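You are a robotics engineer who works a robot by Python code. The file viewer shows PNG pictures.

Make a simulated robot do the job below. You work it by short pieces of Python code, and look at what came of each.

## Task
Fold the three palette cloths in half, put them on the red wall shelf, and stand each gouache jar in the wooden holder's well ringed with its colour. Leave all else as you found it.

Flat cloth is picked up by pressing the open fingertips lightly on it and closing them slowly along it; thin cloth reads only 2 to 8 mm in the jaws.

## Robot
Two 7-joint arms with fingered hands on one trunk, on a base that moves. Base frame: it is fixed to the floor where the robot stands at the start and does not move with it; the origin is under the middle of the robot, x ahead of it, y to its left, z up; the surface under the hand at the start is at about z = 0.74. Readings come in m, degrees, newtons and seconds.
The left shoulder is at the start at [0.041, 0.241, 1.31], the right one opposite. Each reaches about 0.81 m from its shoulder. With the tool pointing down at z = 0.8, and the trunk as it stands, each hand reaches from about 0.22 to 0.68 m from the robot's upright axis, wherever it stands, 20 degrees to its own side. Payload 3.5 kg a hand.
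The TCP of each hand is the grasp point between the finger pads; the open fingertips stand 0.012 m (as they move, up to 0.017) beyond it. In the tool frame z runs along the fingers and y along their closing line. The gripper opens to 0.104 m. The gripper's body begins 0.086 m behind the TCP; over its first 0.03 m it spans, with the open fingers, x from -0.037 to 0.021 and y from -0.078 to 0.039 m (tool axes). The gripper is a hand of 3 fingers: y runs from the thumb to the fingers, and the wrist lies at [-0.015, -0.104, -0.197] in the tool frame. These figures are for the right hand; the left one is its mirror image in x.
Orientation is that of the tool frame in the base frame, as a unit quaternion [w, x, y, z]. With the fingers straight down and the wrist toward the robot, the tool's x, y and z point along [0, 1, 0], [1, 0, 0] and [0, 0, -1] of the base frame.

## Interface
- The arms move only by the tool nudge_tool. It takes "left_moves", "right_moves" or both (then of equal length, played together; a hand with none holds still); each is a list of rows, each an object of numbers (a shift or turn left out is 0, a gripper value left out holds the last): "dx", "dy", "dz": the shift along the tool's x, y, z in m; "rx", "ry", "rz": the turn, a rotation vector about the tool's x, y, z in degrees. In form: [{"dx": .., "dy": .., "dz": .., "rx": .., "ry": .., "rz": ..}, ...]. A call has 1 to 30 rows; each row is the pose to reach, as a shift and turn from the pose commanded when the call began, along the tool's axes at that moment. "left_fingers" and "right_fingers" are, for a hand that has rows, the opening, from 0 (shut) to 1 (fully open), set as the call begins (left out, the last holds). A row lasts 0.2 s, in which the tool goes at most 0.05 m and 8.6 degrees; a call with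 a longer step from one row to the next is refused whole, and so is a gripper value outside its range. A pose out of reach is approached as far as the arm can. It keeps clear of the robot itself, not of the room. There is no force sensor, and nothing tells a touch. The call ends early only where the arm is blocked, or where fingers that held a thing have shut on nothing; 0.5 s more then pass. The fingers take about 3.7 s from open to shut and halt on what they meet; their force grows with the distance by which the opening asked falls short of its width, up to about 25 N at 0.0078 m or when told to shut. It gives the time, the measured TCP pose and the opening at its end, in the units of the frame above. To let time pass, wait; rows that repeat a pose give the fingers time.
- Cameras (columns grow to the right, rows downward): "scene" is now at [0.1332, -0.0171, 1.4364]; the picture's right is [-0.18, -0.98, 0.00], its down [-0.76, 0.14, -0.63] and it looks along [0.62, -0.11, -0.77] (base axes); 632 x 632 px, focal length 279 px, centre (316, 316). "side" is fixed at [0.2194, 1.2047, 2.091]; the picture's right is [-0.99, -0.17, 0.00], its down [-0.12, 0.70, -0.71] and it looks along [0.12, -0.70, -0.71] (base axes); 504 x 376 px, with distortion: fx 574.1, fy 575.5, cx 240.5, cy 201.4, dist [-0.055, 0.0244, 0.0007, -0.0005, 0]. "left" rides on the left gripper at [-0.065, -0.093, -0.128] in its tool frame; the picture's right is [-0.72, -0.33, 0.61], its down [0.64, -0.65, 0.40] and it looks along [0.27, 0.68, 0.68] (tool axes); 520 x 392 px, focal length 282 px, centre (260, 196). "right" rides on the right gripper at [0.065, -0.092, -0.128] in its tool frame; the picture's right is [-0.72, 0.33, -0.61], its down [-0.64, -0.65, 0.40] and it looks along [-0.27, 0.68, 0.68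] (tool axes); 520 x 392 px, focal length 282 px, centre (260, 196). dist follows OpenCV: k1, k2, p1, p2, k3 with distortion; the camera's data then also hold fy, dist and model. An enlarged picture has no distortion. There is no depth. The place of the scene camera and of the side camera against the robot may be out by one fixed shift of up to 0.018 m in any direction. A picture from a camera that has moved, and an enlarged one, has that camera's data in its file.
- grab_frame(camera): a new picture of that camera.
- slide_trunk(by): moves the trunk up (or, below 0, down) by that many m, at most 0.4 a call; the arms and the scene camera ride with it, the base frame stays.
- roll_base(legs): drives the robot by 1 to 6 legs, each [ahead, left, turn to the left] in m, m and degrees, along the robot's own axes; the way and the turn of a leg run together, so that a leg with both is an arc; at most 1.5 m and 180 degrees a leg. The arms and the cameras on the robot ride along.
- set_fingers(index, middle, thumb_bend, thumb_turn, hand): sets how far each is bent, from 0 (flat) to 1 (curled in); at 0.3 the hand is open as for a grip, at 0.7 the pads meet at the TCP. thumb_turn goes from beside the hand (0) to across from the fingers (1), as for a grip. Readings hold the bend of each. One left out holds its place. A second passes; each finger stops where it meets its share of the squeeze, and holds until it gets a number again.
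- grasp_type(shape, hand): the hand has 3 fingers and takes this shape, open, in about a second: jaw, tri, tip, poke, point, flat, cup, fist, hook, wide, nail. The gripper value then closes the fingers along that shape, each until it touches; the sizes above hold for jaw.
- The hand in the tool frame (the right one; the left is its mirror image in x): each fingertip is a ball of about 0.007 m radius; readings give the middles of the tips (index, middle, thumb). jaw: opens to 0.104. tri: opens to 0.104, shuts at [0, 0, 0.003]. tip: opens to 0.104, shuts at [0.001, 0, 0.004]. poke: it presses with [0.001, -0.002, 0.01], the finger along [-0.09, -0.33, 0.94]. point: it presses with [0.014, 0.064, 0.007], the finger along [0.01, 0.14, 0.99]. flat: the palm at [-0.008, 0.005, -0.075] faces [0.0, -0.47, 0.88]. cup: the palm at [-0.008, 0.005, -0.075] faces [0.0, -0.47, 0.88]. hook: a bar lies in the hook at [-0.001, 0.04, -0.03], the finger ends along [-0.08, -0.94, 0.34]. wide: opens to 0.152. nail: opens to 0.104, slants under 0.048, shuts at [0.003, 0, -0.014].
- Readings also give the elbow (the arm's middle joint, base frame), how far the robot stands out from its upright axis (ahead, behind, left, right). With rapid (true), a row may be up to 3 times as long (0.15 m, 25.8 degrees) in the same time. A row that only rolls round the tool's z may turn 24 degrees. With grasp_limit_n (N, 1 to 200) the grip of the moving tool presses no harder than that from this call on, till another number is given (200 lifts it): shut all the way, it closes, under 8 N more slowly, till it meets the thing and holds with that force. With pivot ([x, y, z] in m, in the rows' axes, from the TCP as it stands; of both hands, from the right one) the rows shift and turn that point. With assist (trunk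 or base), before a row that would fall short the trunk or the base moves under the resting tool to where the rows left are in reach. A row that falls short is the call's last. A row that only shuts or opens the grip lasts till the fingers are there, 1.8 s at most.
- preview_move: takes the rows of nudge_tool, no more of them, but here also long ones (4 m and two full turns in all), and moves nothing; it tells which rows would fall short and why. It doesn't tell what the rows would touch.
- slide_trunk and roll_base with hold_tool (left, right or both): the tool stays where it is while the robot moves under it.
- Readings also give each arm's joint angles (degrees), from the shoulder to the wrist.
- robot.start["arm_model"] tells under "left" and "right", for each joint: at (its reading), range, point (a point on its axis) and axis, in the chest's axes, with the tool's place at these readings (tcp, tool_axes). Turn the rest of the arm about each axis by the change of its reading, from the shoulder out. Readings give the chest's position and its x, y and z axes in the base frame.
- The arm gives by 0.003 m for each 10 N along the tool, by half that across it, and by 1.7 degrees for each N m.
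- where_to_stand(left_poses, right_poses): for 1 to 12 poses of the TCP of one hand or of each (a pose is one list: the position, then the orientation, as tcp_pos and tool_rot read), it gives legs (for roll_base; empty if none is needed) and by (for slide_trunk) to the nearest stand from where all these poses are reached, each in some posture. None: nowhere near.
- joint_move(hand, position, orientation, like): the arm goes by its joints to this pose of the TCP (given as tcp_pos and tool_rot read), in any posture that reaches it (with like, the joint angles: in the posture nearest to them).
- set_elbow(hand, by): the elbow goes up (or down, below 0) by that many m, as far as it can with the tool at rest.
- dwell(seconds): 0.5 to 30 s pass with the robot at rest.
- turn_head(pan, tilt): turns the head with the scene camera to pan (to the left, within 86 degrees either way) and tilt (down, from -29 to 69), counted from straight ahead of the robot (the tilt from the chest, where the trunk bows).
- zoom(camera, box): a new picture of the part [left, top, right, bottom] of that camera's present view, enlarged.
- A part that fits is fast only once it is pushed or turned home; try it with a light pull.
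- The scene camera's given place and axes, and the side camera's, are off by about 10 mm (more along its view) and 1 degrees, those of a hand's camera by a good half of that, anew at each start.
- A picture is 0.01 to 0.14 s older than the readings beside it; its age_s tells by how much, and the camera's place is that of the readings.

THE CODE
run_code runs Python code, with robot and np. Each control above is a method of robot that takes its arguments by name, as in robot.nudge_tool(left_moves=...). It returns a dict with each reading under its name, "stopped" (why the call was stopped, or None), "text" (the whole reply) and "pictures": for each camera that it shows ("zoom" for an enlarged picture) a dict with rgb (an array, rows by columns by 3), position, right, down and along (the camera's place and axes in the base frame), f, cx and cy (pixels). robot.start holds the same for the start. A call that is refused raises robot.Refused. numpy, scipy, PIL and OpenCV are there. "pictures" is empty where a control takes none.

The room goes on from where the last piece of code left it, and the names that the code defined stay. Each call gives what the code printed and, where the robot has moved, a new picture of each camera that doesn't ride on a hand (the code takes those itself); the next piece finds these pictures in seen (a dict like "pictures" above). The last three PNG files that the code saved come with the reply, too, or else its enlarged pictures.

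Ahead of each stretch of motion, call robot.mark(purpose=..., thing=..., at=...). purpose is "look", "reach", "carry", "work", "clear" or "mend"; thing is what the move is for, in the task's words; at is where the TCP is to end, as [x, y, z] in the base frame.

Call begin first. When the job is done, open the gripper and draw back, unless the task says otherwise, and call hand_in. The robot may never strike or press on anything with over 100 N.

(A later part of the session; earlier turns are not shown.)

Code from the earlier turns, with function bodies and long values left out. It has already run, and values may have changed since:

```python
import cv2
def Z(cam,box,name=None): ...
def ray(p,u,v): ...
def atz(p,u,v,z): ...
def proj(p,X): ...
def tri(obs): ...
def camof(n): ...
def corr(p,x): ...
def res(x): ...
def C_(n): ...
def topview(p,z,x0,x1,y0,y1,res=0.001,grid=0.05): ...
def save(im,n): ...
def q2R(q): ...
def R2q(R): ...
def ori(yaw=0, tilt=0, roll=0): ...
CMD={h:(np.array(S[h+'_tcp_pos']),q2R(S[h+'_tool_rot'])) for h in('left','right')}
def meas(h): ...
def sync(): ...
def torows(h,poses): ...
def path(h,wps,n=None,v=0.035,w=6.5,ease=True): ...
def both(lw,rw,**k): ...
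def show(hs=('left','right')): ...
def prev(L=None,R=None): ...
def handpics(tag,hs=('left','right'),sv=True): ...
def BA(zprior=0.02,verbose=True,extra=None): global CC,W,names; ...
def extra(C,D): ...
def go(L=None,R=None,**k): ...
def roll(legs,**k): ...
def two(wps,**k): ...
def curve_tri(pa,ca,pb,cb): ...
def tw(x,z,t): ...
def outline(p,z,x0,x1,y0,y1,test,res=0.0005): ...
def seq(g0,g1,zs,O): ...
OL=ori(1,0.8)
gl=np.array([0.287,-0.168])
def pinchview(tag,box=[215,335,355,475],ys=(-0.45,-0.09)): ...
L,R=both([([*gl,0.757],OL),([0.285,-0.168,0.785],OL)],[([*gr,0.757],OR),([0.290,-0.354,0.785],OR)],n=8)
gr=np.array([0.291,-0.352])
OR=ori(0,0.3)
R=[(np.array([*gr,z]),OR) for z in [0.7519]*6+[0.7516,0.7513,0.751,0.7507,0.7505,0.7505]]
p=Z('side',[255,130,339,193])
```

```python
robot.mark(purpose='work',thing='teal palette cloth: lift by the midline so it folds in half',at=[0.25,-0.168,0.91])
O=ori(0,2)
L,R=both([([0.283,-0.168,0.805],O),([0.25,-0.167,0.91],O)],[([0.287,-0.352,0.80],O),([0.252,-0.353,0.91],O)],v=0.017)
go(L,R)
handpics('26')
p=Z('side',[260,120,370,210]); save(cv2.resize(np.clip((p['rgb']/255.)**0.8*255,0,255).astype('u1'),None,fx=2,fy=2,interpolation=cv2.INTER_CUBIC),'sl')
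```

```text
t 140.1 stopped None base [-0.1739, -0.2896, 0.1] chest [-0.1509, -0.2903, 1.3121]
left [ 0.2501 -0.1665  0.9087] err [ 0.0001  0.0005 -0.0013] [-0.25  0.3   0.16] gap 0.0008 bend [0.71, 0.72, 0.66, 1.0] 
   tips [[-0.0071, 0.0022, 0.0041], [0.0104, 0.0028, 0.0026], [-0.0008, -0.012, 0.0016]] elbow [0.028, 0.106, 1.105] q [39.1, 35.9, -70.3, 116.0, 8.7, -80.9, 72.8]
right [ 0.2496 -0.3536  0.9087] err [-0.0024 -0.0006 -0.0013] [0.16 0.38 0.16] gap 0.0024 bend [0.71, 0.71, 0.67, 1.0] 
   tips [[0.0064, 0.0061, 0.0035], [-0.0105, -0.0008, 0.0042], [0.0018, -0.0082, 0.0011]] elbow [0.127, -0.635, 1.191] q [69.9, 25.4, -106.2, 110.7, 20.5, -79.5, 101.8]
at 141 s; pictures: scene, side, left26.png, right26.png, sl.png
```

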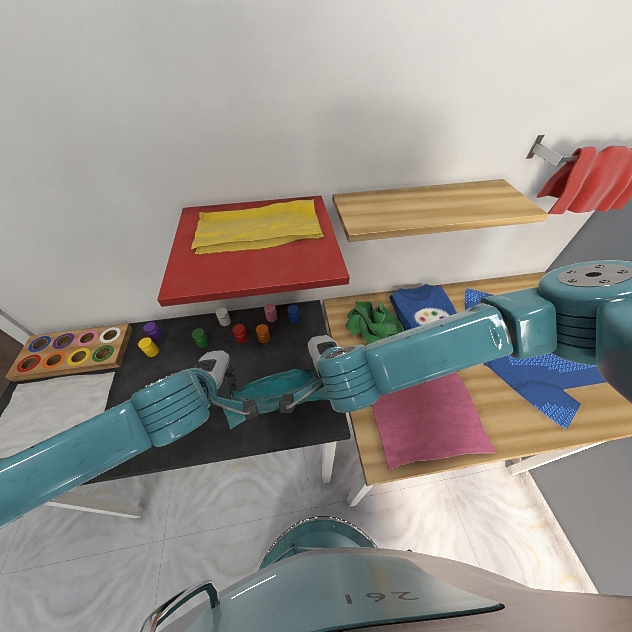

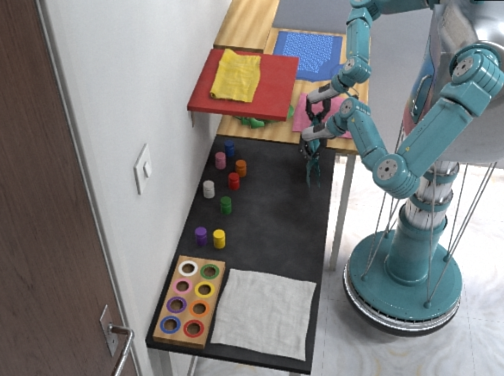

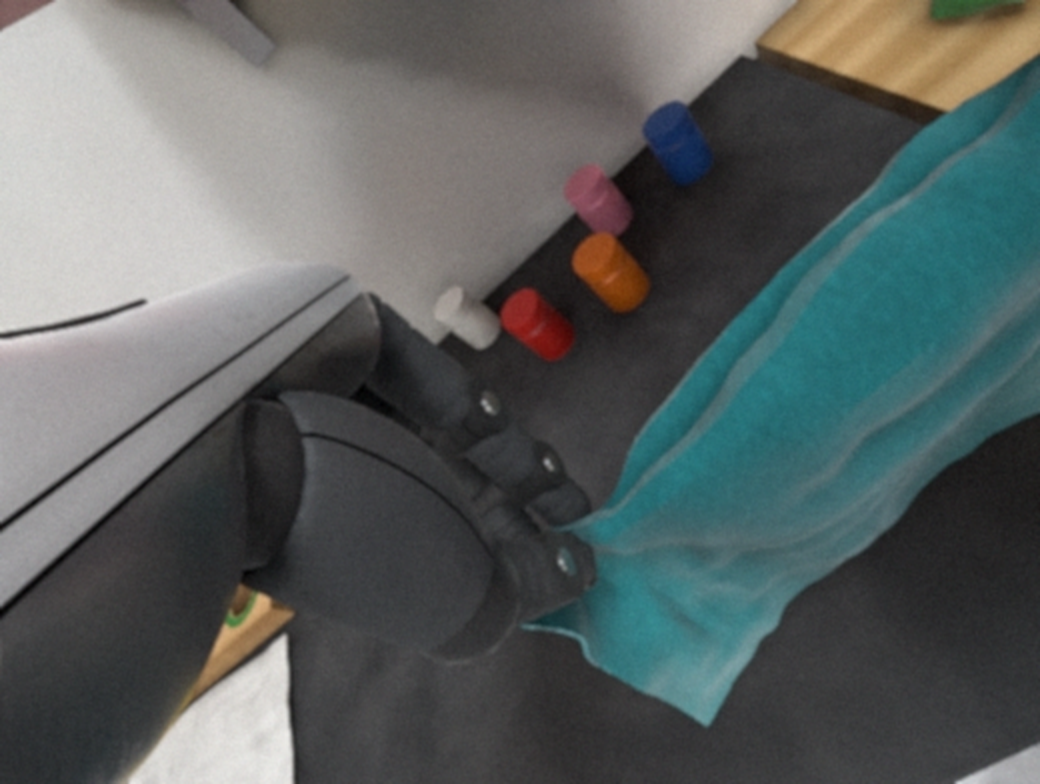

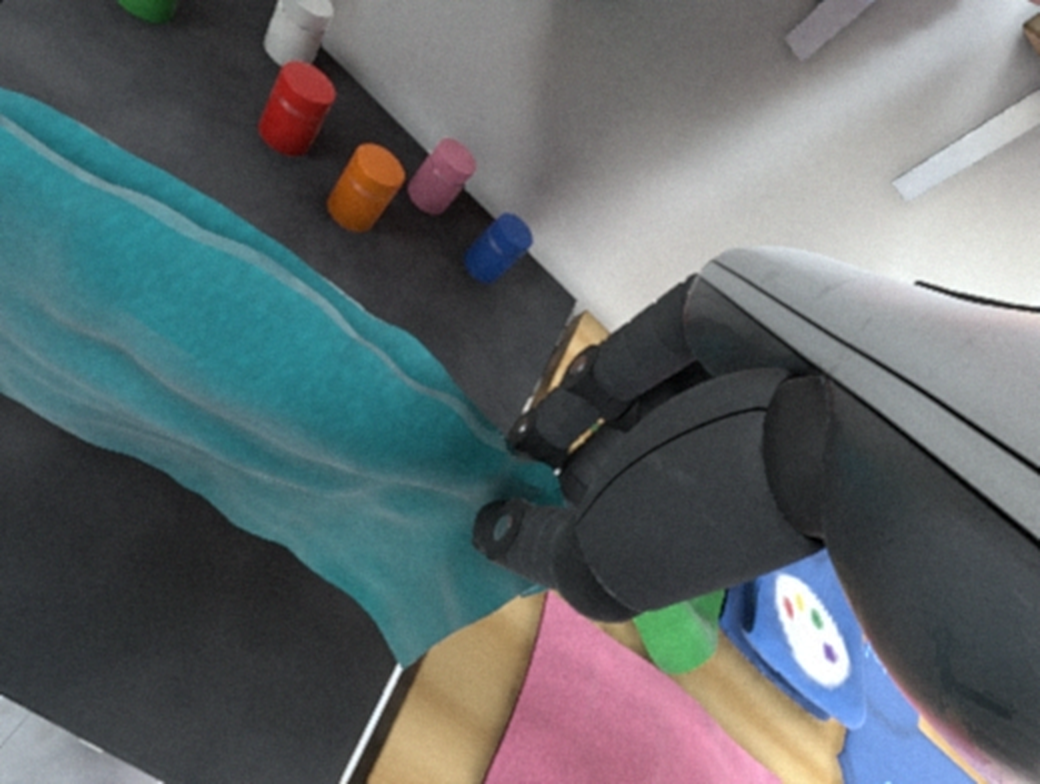

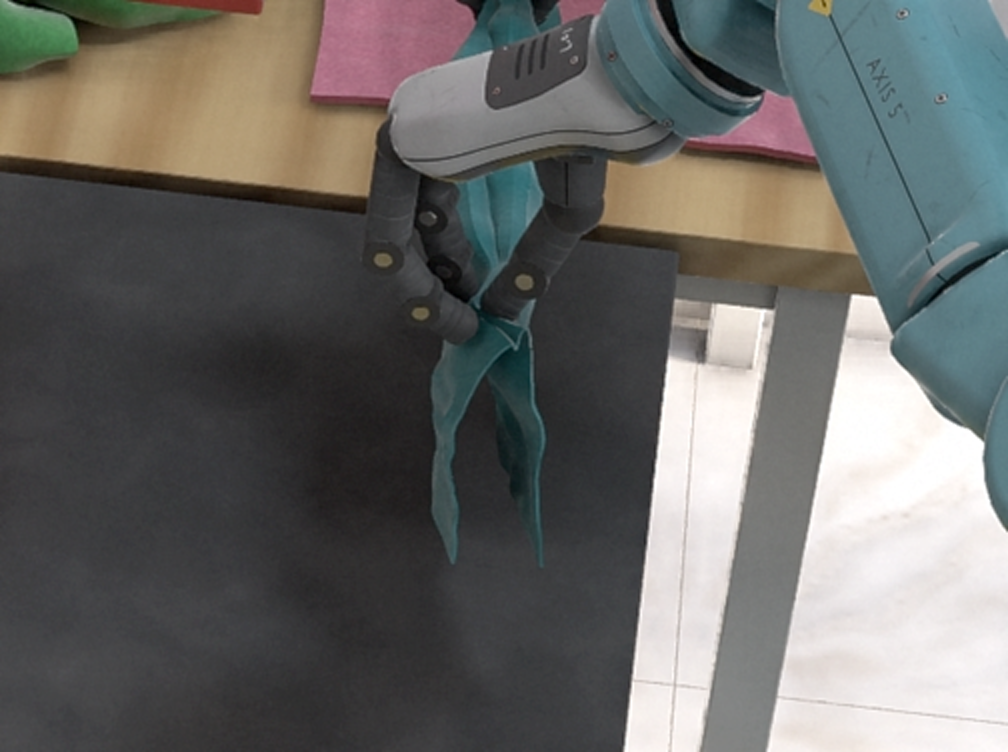

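```python
robot.mark(purpose='carry',thing='folded teal palette cloth to the red wall shelf',at=[0.505,-0.17,1.132])
yl,yr=-0.168,-0.354
def tw(x,z,t): return ([x,yl,z],ori(0,t,0)),([x+0.002,yr,z],ori(0,t,0))
L,R=two([(0.256,1.05,7),(0.275,1.195,12)],v=0.035)
r=prev(L,R)
if 'every row is in reach' in r['text']:
    go(L,R)
    p=Z('scene',[90,170,370,370],'c_lay'); save(p['rgb'],'cl')
    p=Z('side',[250,40,350,130],'s_lay'); save(cv2.resize(p['rgb'],None,fx=1.5,fy=1.5,interpolation=cv2.INTER_CUBIC),'sl')
```

```text
every row is in reach
left fingertips at the last pose, as now bent (base frame): [[0.277, -0.174, 1.19], [0.277, -0.157, 1.191], [0.263, -0.168, 1.189]]
right fingertips at the last pose, as now bent (base frame): [[0.282, -0.35, 1.192], [0.277, -0.367, 1.19], [0.268, -0.355, 1.19]]
t 143.4 stopped None base [-0.1739, -0.2896, 0.1] chest [-0.1508, -0.2904, 1.312]
left [ 0.2746 -0.1678  1.1935] err [-0.0004  0.0002 -0.0015] [0.08 0.22 0.01] gap 0.0008 bend [0.71, 0.72, 0.66, 1.0] 
   tips [[-0.0071, 0.0022, 0.0041], [0.0104, 0.0028, 0.0026], [-0.0008, -0.012, 0.0016]] elbow [0.124, 0.102, 1.2501] q [76.7, 34.7, -59.9, 132.3, 40.9, -109.0, 74.0]
right [ 0.2752 -0.3554  1.1938] err [-0.0018 -0.0014 -0.0012] [ 0.16 -0.02  0.02] gap 0.0024 bend [0.71, 0.71, 0.67, 1.0] 
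   tips [[0.0064, 0.0061, 0.0035], [-0.0105, -0.0008, 0.0042], [0.0018, -0.0082, 0.0011]] elbow [0.147, -0.649, 1.337] q [98.1, 28.5, -83.1, 126.7, 49.7, -99.7, 92.3]
at 144 s; pictures: scene, side, cl.png, sl.png
```

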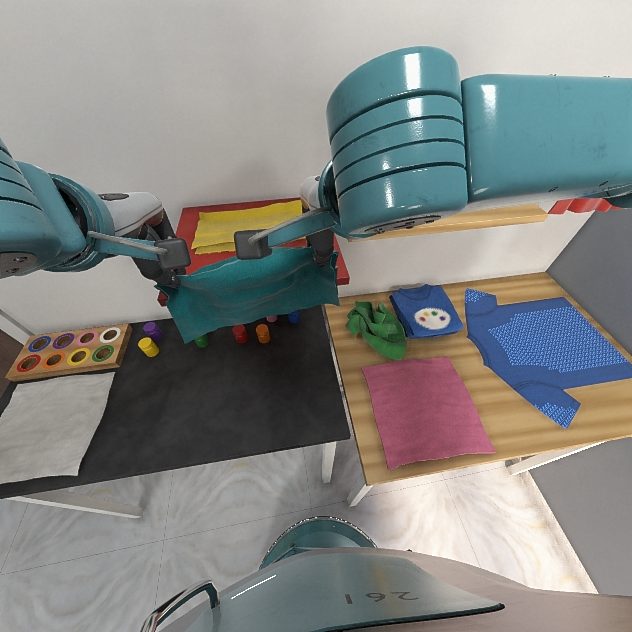

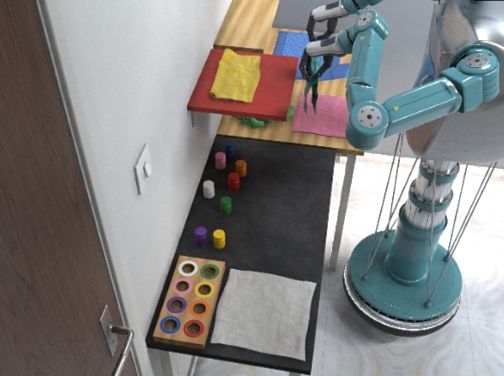

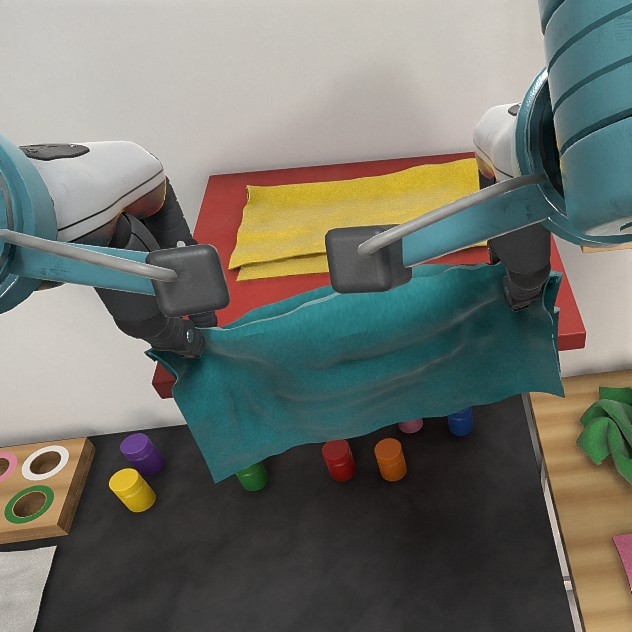

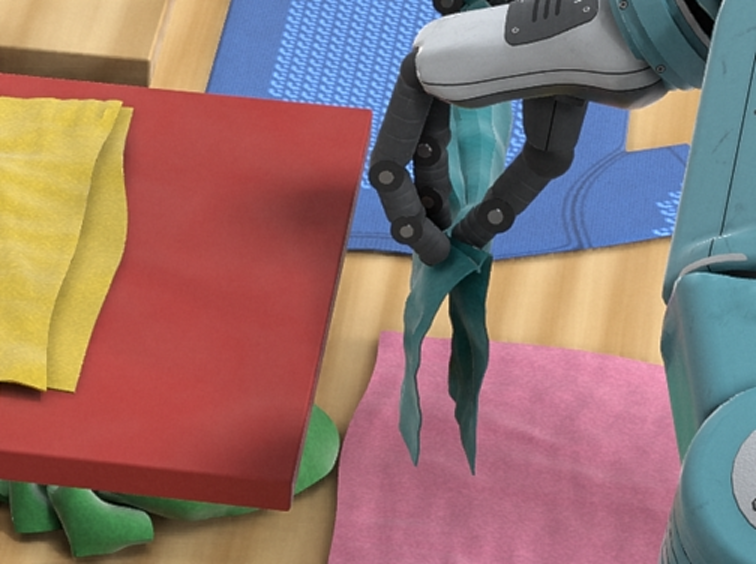

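```python
print(tri([(C_('c_lay'),216,484),(C_('s_lay'),474/1.5,474/1.5)]))
L,R=two([(0.305,1.178,10),(0.37,1.177,6),(0.425,1.176,3),(0.48,1.133,0)],v=0.014)
r=prev(L,R)
if 'every row is in reach' in r['text']:
    go(L,R)
    p=Z('scene',[160,150,340,330],'c_lay'); save(topview(C_('c_lay'),1.108,0.30,0.63,-0.45,-0.07,0.0005),'top_s')
    p=Z('side',[198,40,298,125],'s_lay'); save(cv2.resize(p['rgb'],None,fx=1.5,fy=1.5,interpolation=cv2.INTER_CUBIC),'sl')
    handpics('27',['right'])
```

```text
(array([ 0.2469, -0.146 ,  1.0807]), [0.0006, 0.0006])
every row is in reach
left fingertips at the last pose, as now bent (base frame): [[0.481, -0.174, 1.128], [0.481, -0.157, 1.129], [0.467, -0.168, 1.13]]
right fingertips at the last pose, as now bent (base frame): [[0.487, -0.349, 1.129], [0.481, -0.366, 1.128], [0.473, -0.354, 1.13]]
t 148.4 stopped None base [-0.1739, -0.2896, 0.1] chest [-0.151, -0.2904, 1.3125]
left [ 0.4792 -0.1676  1.132 ] err [-0.0008  0.0004 -0.001 ] [0.16 0.   0.  ] gap 0.0008 bend [0.71, 0.72, 0.66, 1.0] 
   tips [[-0.0071, 0.0022, 0.0041], [0.0104, 0.0028, 0.0026], [-0.0008, -0.012, 0.0016]] elbow [0.161, 0.015, 1.264] q [81.7, 17.2, -64.0, 66.4, 44.9, -78.3, 43.0]
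right [ 0.4799 -0.3552  1.1315] err [-0.0021 -0.0012 -0.0015] [0.32 0.   0.  ] gap 0.0024 bend [0.71, 0.71, 0.67, 1.0] 
   tips [[0.0064, 0.0061, 0.0035], [-0.0105, -0.0008, 0.0042], [0.0018, -0.0082, 0.0011]] elbow [0.171, -0.561, 1.306] q [91.6, 11.2, -82.8, 60.2, 56.8, -70.8, 52.4]
at 148 s; pictures: scene, side, top_s.png, sl.png, right27.png
```

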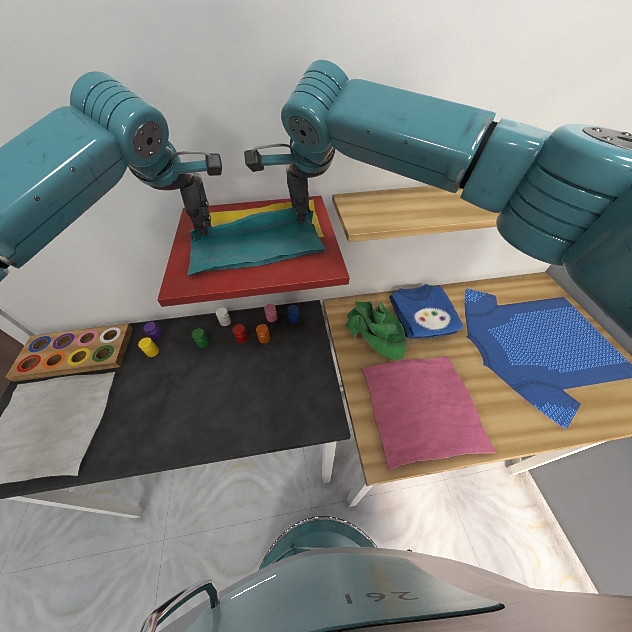

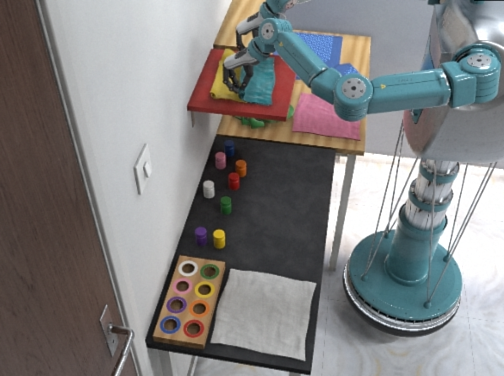

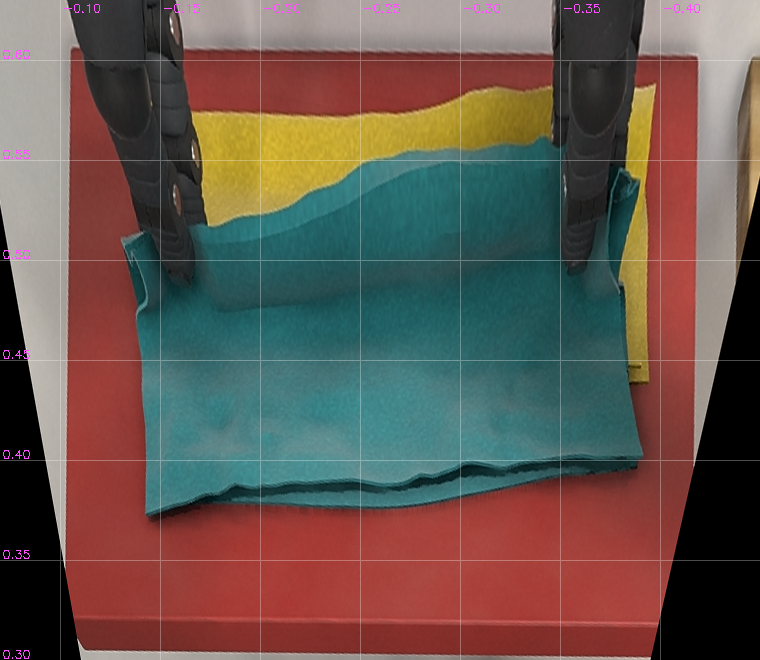

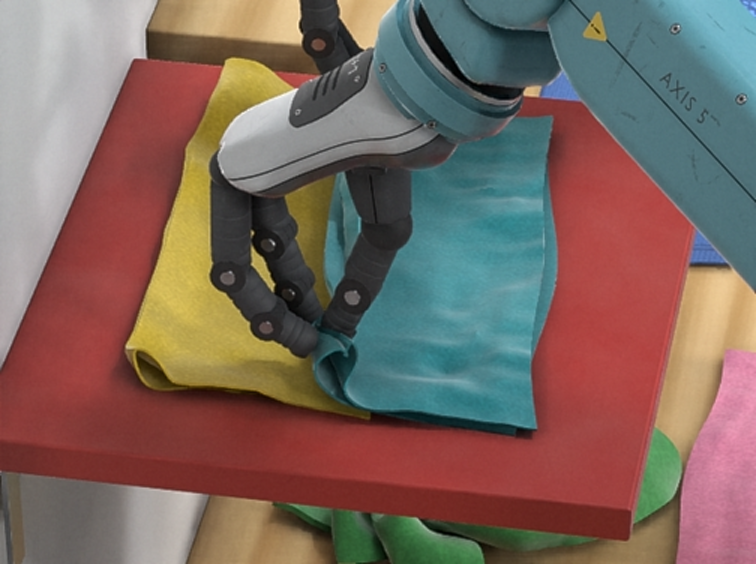

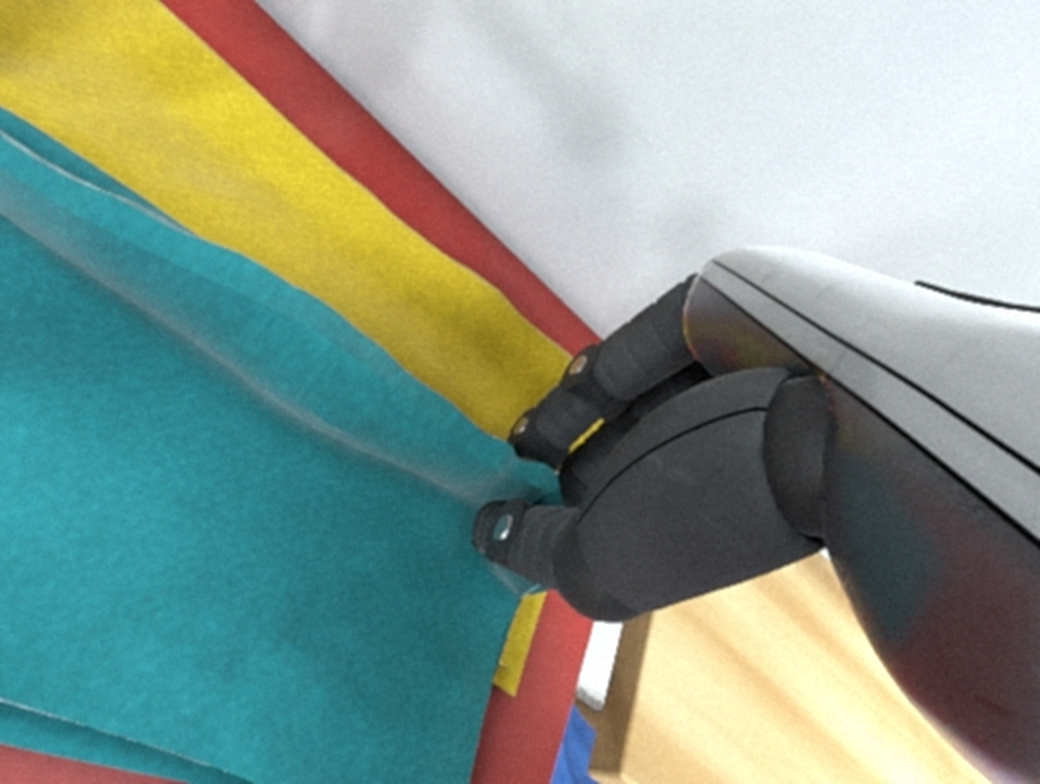

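```python
robot.mark(purpose='clear',thing='teal palette cloth on the red wall shelf',at=[0.505,-0.168,1.18])
L1=[(np.array([x,yl,z]),ori(0,t)) for x,z,t in [(0.482,1.133,0),(0.485,1.133,0),(0.489,1.133,0),(0.493,1.134,1),(0.497,1.135,1),(0.502,1.137,2),(0.507,1.140,2),(0.511,1.146,3),(0.513,1.156,4),(0.512,1.17,5),(0.508,1.182,6)]]
R1=[(np.array([x,yr,z]),ori(0,t)) for x,z,t in [(0.484,1.133,0),(0.488,1.133,0),(0.493,1.134,0),(0.499,1.136,1),(0.506,1.138,2),(0.514,1.140,3),(0.522,1.142,5),(0.528,1.147,7),(0.531,1.157,8),(0.528,1.172,9),(0.522,1.184,9)]]
r=prev(L1,R1)
if 'every row is in reach' in r['text']:
    go(L1,R1,lf=0.3,rf=0.3)
    p=Z('scene',[160,150,340,330],'c_lay'); save(topview(C_('c_lay'),1.108,0.30,0.63,-0.45,-0.07,0.0005),'top_s')
    p=Z('side',[198,40,298,125],'s_lay'); save(cv2.resize(p['rgb'],None,fx=1.5,fy=1.5,interpolation=cv2.INTER_CUBIC),'sl')
    handpics('28',['right'])
```

```text
every row is in reach
left fingertips at the last pose, as now bent (base frame): [[0.51, -0.174, 1.177], [0.51, -0.157, 1.178], [0.496, -0.168, 1.178]]
right fingertips at the last pose, as now bent (base frame): [[0.527, -0.349, 1.181], [0.521, -0.366, 1.179], [0.513, -0.354, 1.179]]
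t 151.0 stopped None base [-0.1739, -0.2896, 0.1] chest [-0.1512, -0.2902, 1.3121]
left [ 0.5074 -0.167   1.1813] err [-0.0006  0.001  -0.0007] [0.   0.16 0.  ] gap 0.0304 bend [0.58, 0.58, 0.58, 1.0] 
   tips [[-0.0059, 0.0228, 0.0052], [0.0107, 0.0229, 0.0033], [0.0002, -0.023, 0.0026]] elbow [0.166, 0.004, 1.286] q [86.1, 15.0, -62.4, 61.6, 42.9, -75.7, 40.4]
right [ 0.5203 -0.3551  1.1828] err [-0.0017 -0.0011 -0.0012] [0.15 0.08 0.17] gap 0.0328 bend [0.58, 0.58, 0.57, 1.0] 
   tips [[0.0068, 0.0229, 0.0049], [-0.0105, 0.0235, 0.0036], [0.0002, -0.0239, 0.0027]] elbow [0.171, -0.546, 1.328] q [96.0, 8.5, -83.6, 53.4, 54.2, -65.2, 50.7]
at 151 s; pictures: scene, side, top_s.png, sl.png, right28.png
```

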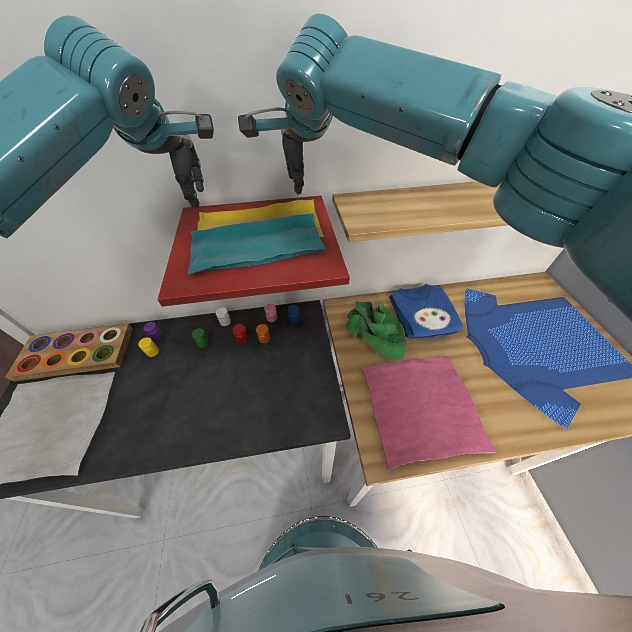

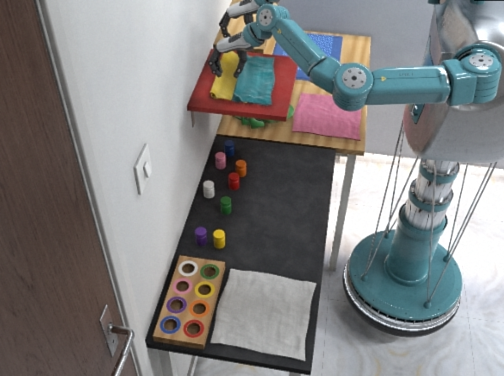

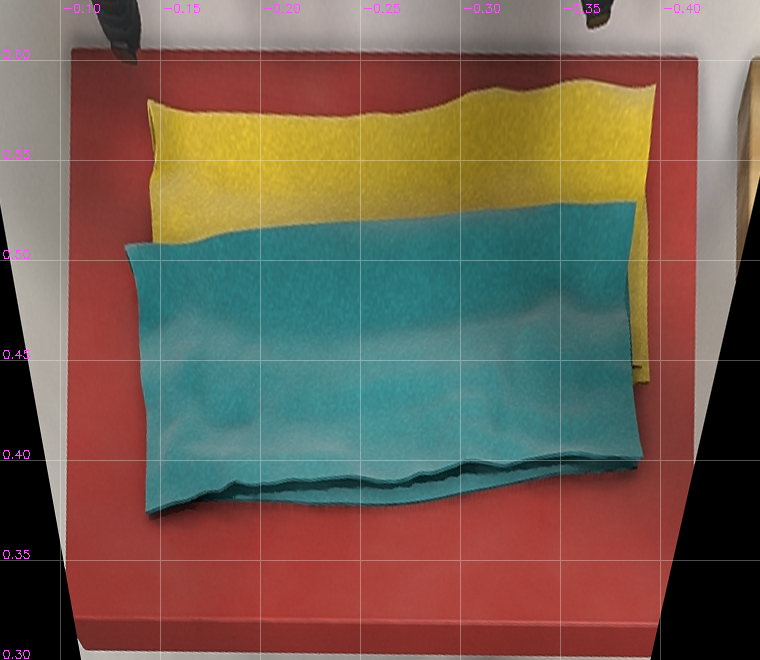

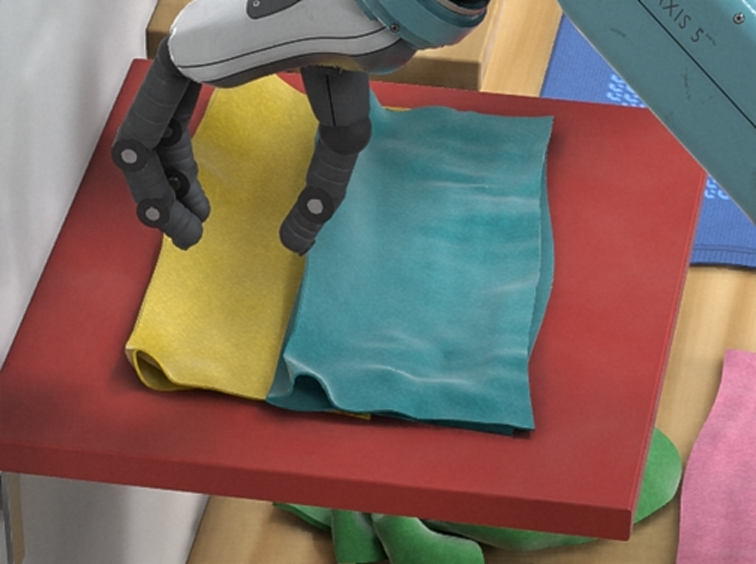

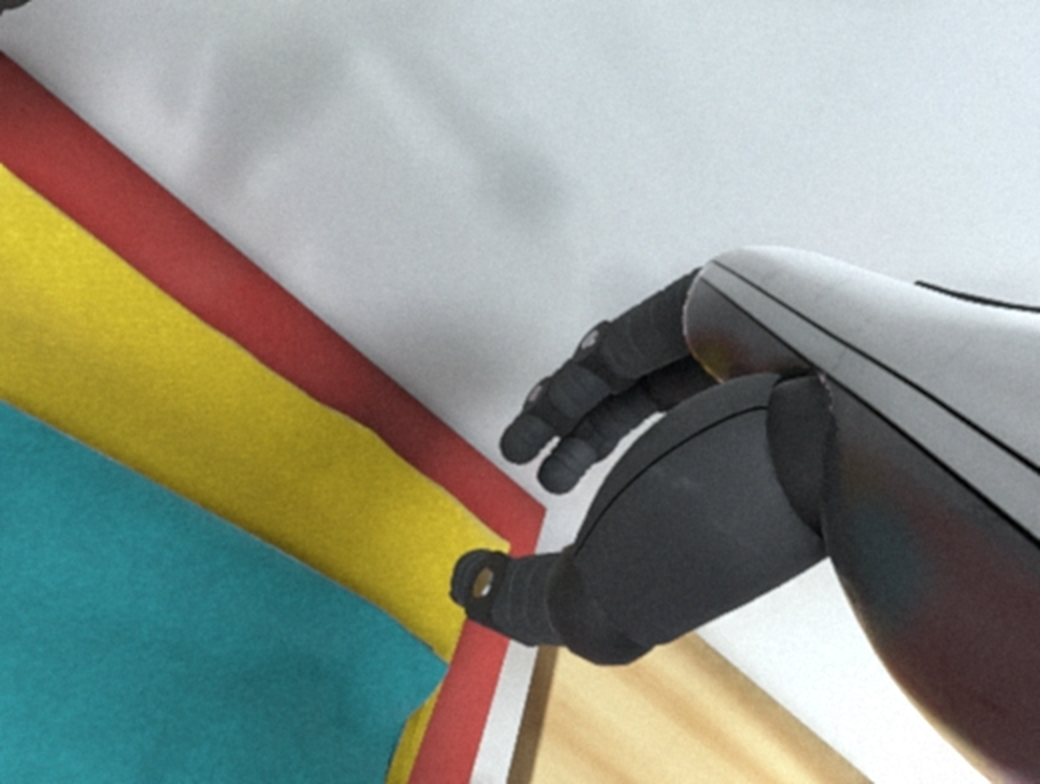

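```python
robot.mark(purpose='reach',thing='white palette cloth',at=[0.317,0.41,0.752])
L,R=two([(0.40,1.19,6)],v=0.035)
go(L,R,lf=0.6,rf=0.6,quiet=True)
roll([[0,0.55,0]])
Z('scene',[170,300,350,480],'c_w1'); save(topview(C_('c_w1'),0.746,0.14,0.62,0.14,0.50,0.0006),'top_t')
```

```text
t 155.9 stopped None base [-0.173, 0.2501, -0.2] chest [-0.151, 0.2484, 1.3122]
left [0.3995 0.3697 1.1888] err [0. 0. 0.] [0. 0. 0.] gap 0.0604 bend [0.46, 0.46, 0.48, 1.0] 
   tips [[-0.006, 0.038, 0.0037], [0.0114, 0.0376, 0.004], [0.0002, -0.0391, 0.0028]] elbow [0.144, 0.609, 1.268] q [81.6, 28.1, -62.1, 98.1, 43.8, -91.9, 56.8]
right [0.4003 0.1814 1.1887] err [0. 0. 0.] [0. 0. 0.] gap 0.0598 bend [0.46, 0.46, 0.49, 1.0] 
   tips [[0.0066, 0.0379, 0.0042], [-0.0108, 0.0382, 0.0042], [0.0004, -0.0387, 0.0028]] elbow [0.156, -0.083, 1.334] q [97.3, 22.9, -83.6, 92.9, 53.8, -82.7, 70.4]
at 156 s; pictures: scene, side, top_t.png
```

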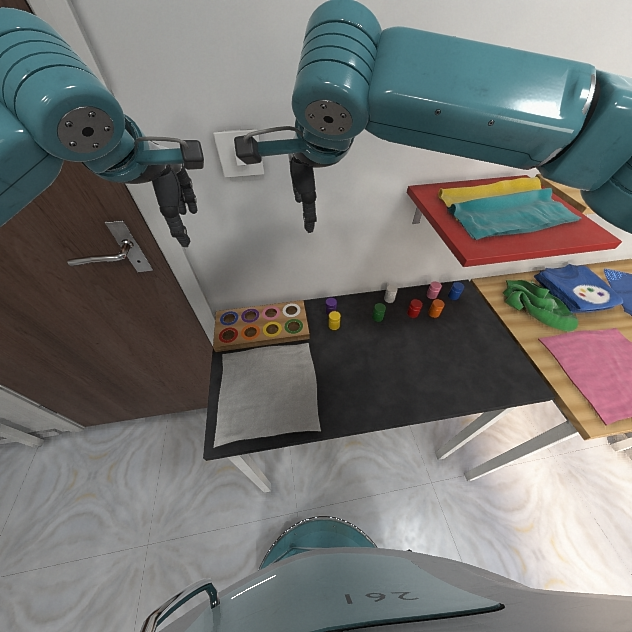

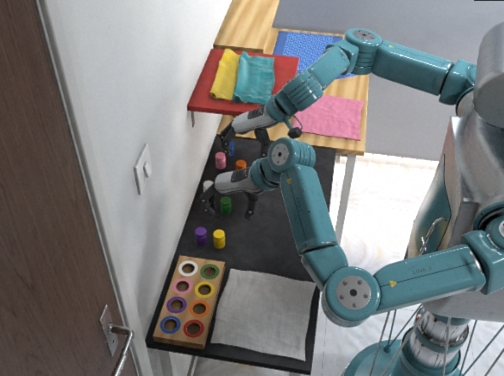

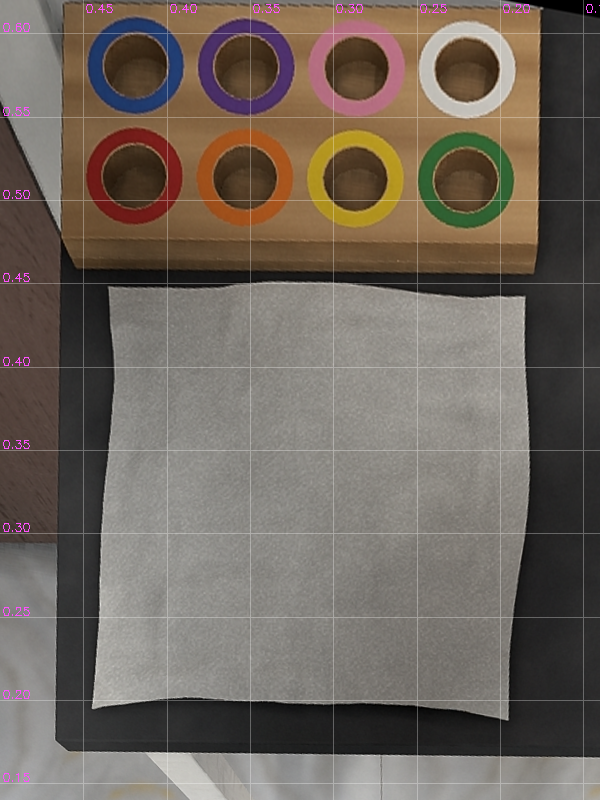

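```python
Z('scene',[205,280,320,395],'c_hold3'); Z('scene',[310,240,480,410],'c_jars3')
gl=np.array([0.3255,0.410]); gr=np.array([0.3195,0.213]); OL=ori(-1.5,0.7); OR=ori(-1.5,0.4)
L,R=both([([0.335,0.405,0.93],ori(-1,2)),([*gl,0.80],OL)],[([0.33,0.208,0.93],ori(-1,2)),([*gr,0.80],OR)],v=0.038)
r=prev(L,R)
if 'every row is in reach' in r['text']:
    go(L,R,lf=0.75,rf=0.75)
    handpics('29')
```

```text
every row is in reach
left fingertips at the last pose, as now bent (base frame): [[0.363, 0.403, 0.796], [0.364, 0.42, 0.796], [0.286, 0.411, 0.797]]
right fingertips at the last pose, as now bent (base frame): [[0.358, 0.218, 0.797], [0.357, 0.201, 0.797], [0.281, 0.214, 0.797]]
t 159.8 stopped None base [-0.173, 0.2506, -0.2] chest [-0.151, 0.2497, 1.3122]
left [0.3251 0.4108 0.8   ] err [-0.0004  0.0008  0.    ] [ 0.01 -0.27  0.04] gap 0.0776 bend [0.4, 0.4, 0.41, 0.99] 
   tips [[-0.0056, 0.0454, 0.0042], [0.011, 0.0458, 0.0029], [-0.0002, -0.0468, 0.0029]] elbow [0.05, 0.623, 1.107] q [43.5, 31.3, -77.9, 82.5, 11.0, -51.9, 71.7]
right [0.3193 0.2136 0.8   ] err [-0.0002  0.0006  0.    ] [-0.24 -0.    0.04] gap 0.0748 bend [0.4, 0.4, 0.42, 0.99] 
   tips [[0.0064, 0.0464, 0.0038], [-0.0118, 0.0451, 0.0048], [0.0007, -0.0471, 0.0026]] elbow [0.115, -0.019, 1.137] q [59.4, 10.6, -104.0, 71.4, 18.5, -58.9, 95.2]
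at 160 s; pictures: scene, side, left29.png, right29.png
```

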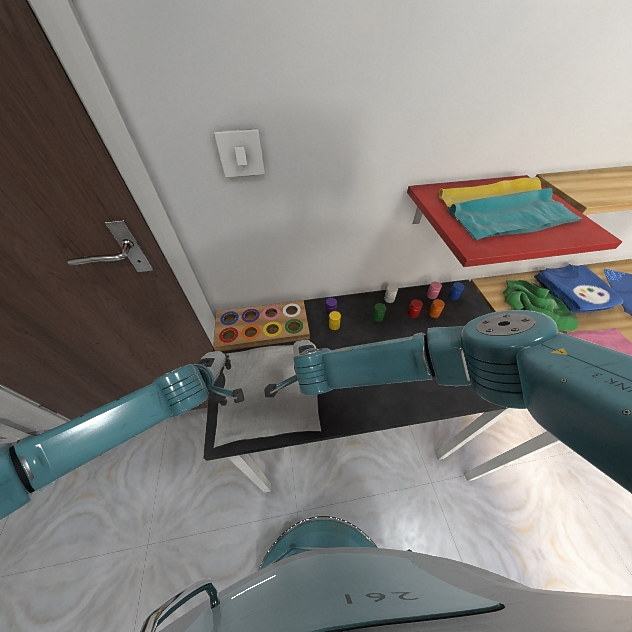

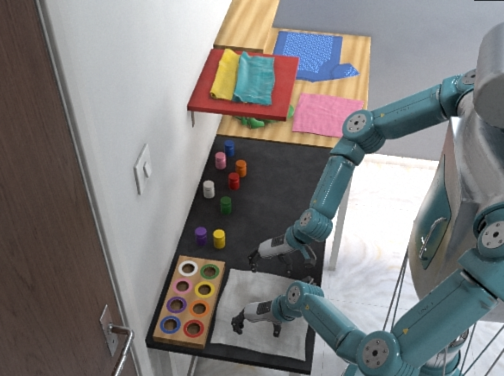

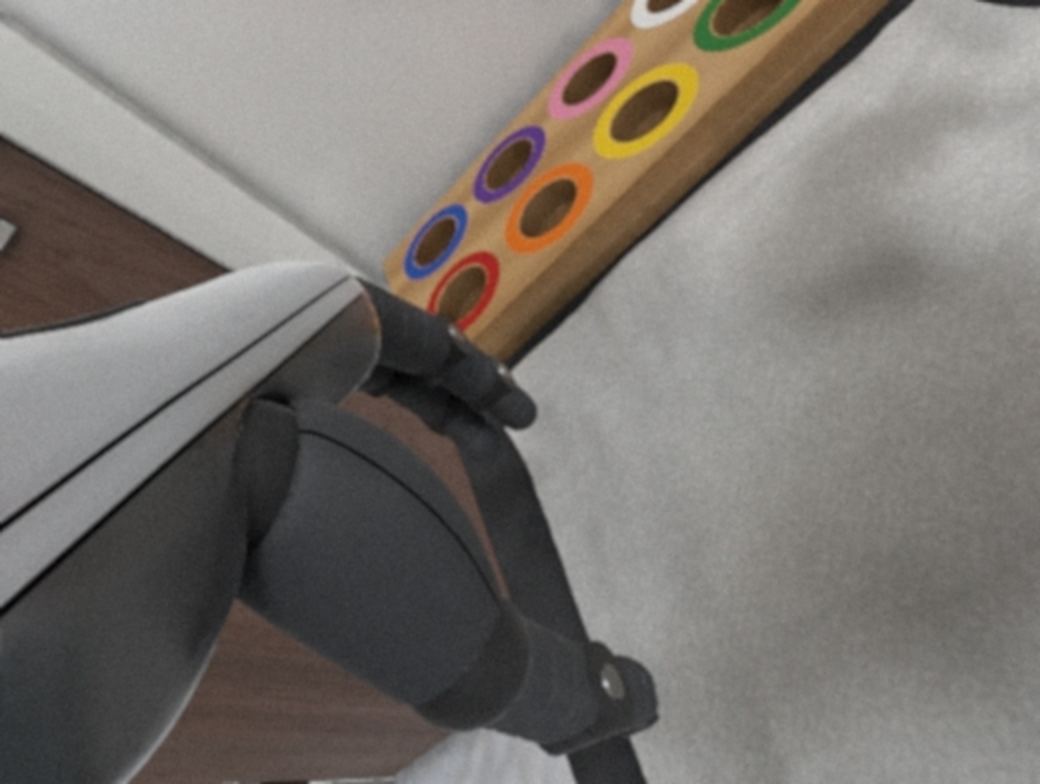

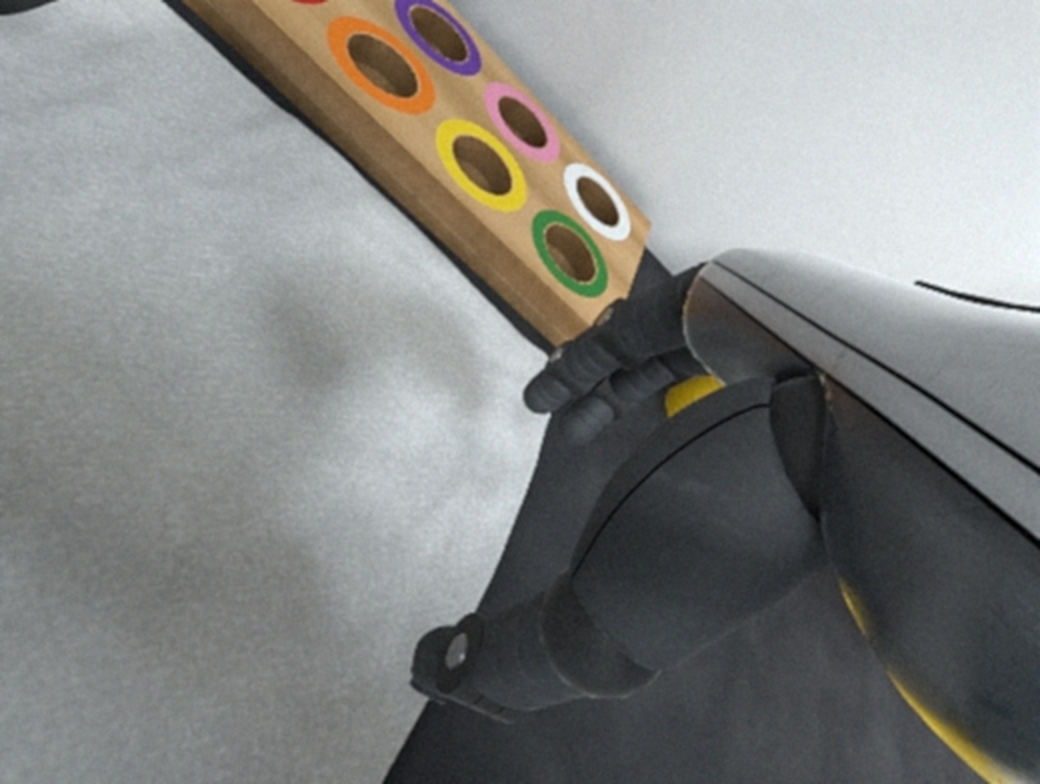

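```python
p=Z('left',[180,0,410,174],'left29z'); p['tcp']=meas('left')
p=Z('right',[140,0,360,166],'right29z'); p['tcp']=meas('right')
L,R=both([([*gl,0.765],OL),([*gl,0.7513],OL)],[([*gr,0.765],OR),([*gr,0.7513],OR)],n=7)
go(L,R)
robot.mark(purpose='work',thing='white palette cloth: pinch the midline and fold it in half',at=[0.3255,0.41,0.751])
zs=[0.7513]*8+[0.7511,0.7509,0.7507,0.7505,0.7503,0.7503]
go([(np.array([*gl,z]),OL) for z in zs],[(np.array([*gr,z]),OR) for z in zs],lf=0,rf=0,grasp_limit_n=10)
pinchview('w2',box=[190,320,350,480],ys=(0.13,0.49))
```

```text
t 161.5 stopped None base [-0.173, 0.2506, -0.2] chest [-0.1513, 0.2496, 1.3122]
left [0.3255 0.4108 0.7523] err [0.     0.0008 0.001 ] [ 0.01 -0.27  0.04] gap 0.0776 bend [0.4, 0.41, 0.4, 0.99] 
   tips [[-0.0056, 0.0454, 0.0042], [0.011, 0.0447, 0.0036], [-0.0002, -0.0468, 0.0029]] elbow [0.045, 0.597, 1.088] q [40.3, 26.1, -77.6, 70.3, 6.7, -43.9, 73.0]
right [0.3201 0.2129 0.7524] err [ 0.0006 -0.0001  0.0011] [-0.16 -0.08  0.04] gap 0.0748 bend [0.4, 0.4, 0.42, 0.99] 
   tips [[0.0064, 0.0464, 0.0038], [-0.0118, 0.0451, 0.0048], [0.0007, -0.0471, 0.0026]] elbow [0.098, 0.007, 1.113] q [53.9, 5.7, -104.0, 57.5, 15.0, -50.9, 95.4]
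t 168.3 stopped None base [-0.173, 0.2506, -0.2] chest [-0.1523, 0.2495, 1.3122]
left [0.3236 0.4096 0.7533] err [-0.0019 -0.0004  0.003 ] [-0.15  0.22  0.04] gap 0.0 bend [0.71, 0.7, 0.7, 1.0] 
   tips [[-0.0078, 0.0016, 0.003], [0.0109, 0.0094, 0.0018], [0.0003, -0.0123, 0.0038]] elbow [0.045, 0.598, 1.089] q [40.5, 26.1, -77.7, 70.5, 7.6, -44.1, 72.5]
right [0.3195 0.2134 0.7521] err [0.     0.0004 0.0018] [-0.08 -0.    0.04] gap 0.0012 bend [0.72, 0.72, 0.63, 1.0] 
   tips [[0.0073, -0.0021, 0.0019], [-0.011, -0.0019, 0.0025], [-0.0001, -0.0152, 0.0024]] elbow [0.098, 0.007, 1.113] q [53.8, 5.5, -104.0, 57.2, 15.1, -50.6, 95.3]
at 168 s; pictures: scene, side, top_t.png, zl.png, zr.png
```

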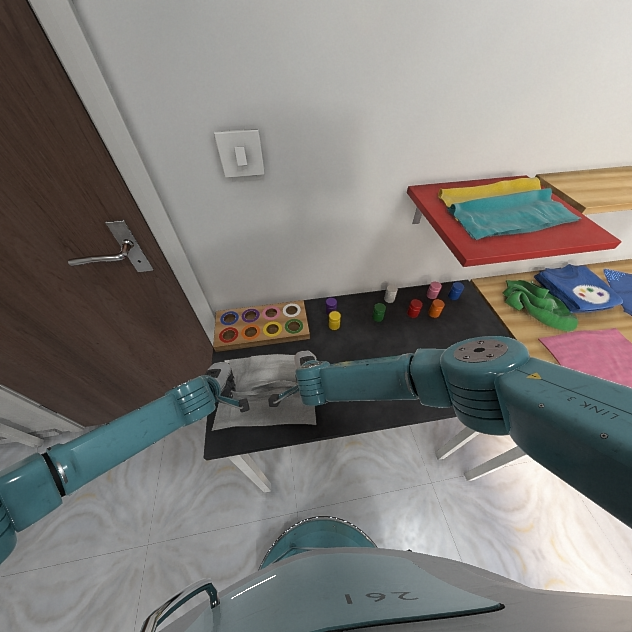

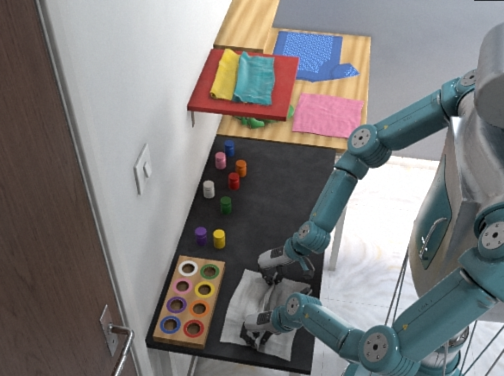

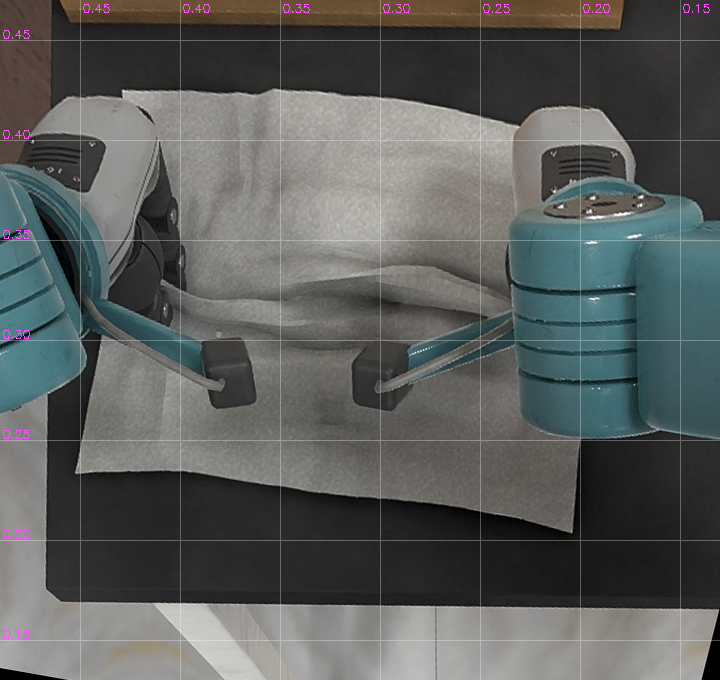

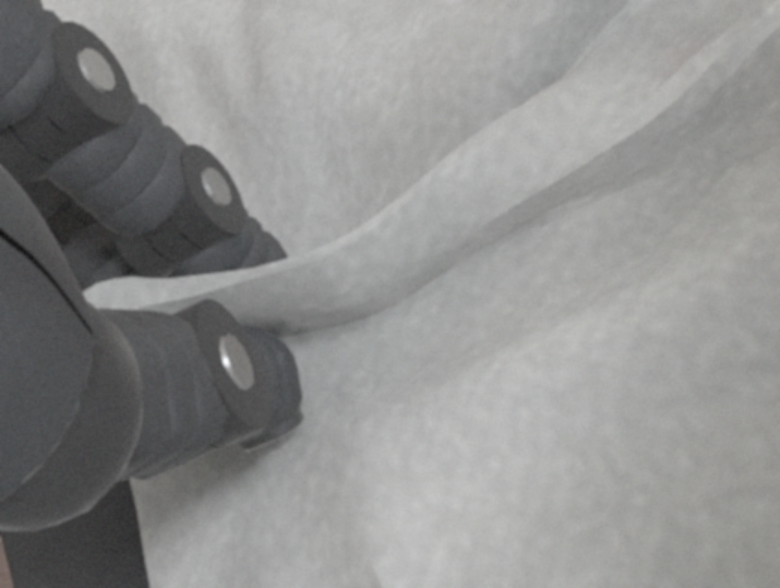

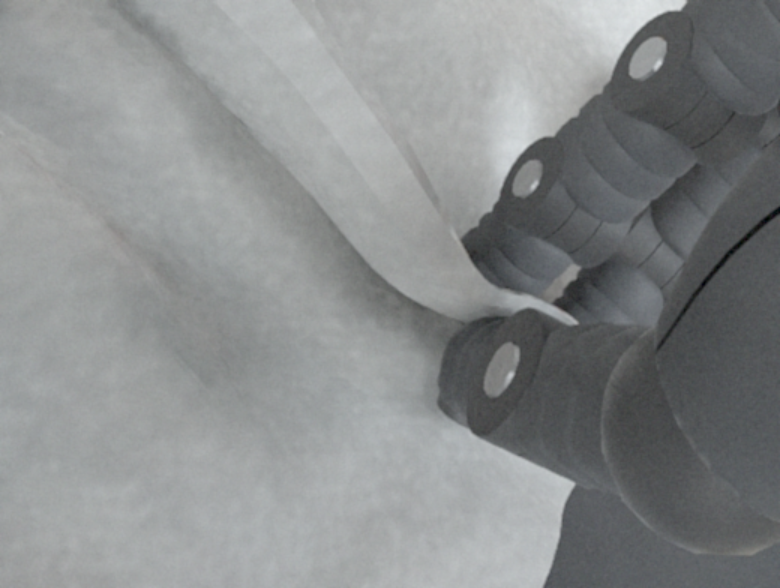

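```python
robot.mark(purpose='mend',thing='white palette cloth: even out the left pinch',at=[0.3255,0.41,0.751])
O6=ori(-1.5,0)
L=[(np.array([x,0.410,z]),O6) for x,z in [(0.3255,0.754),(0.327,0.756),(0.329,0.757),(0.3315,0.757),(0.3335,0.756),(0.3345,0.754),(0.3345,0.7513)]]
go(L,lf=0.28)
p=Z('left',[230,185,410,335]); save(cv2.resize(p['rgb'],None,fx=1.5,fy=1.5),'zl')
p=Z('side',[225,290,325,365]); save(cv2.resize(p['rgb'],None,fx=1.5,fy=1.5),'sl')
Z('scene',[190,320,350,480],'c_w3'); save(topview(C_('c_w3'),0.746,0.13,0.47,0.13,0.49,0.0005),'top_t')
```

```text
t 170.2 stopped None base [-0.173, 0.2506, -0.2] chest [-0.1517, 0.2496, 1.3122]
left [0.3348 0.4104 0.7527] err [0.0003 0.0004 0.0014] [-0.08 -0.24  0.04] gap 0.0298 bend [0.59, 0.59, 0.58, 1.0] 
   tips [[-0.0053, 0.0224, 0.0039], [0.011, 0.0214, 0.0041], [0.0002, -0.0222, 0.0019]] elbow [0.051, 0.591, 1.091] q [41.6, 24.7, -77.5, 67.3, 9.6, -42.7, 70.5]
at 170 s; pictures: scene, side, zl.png, sl.png, top_t.png
```

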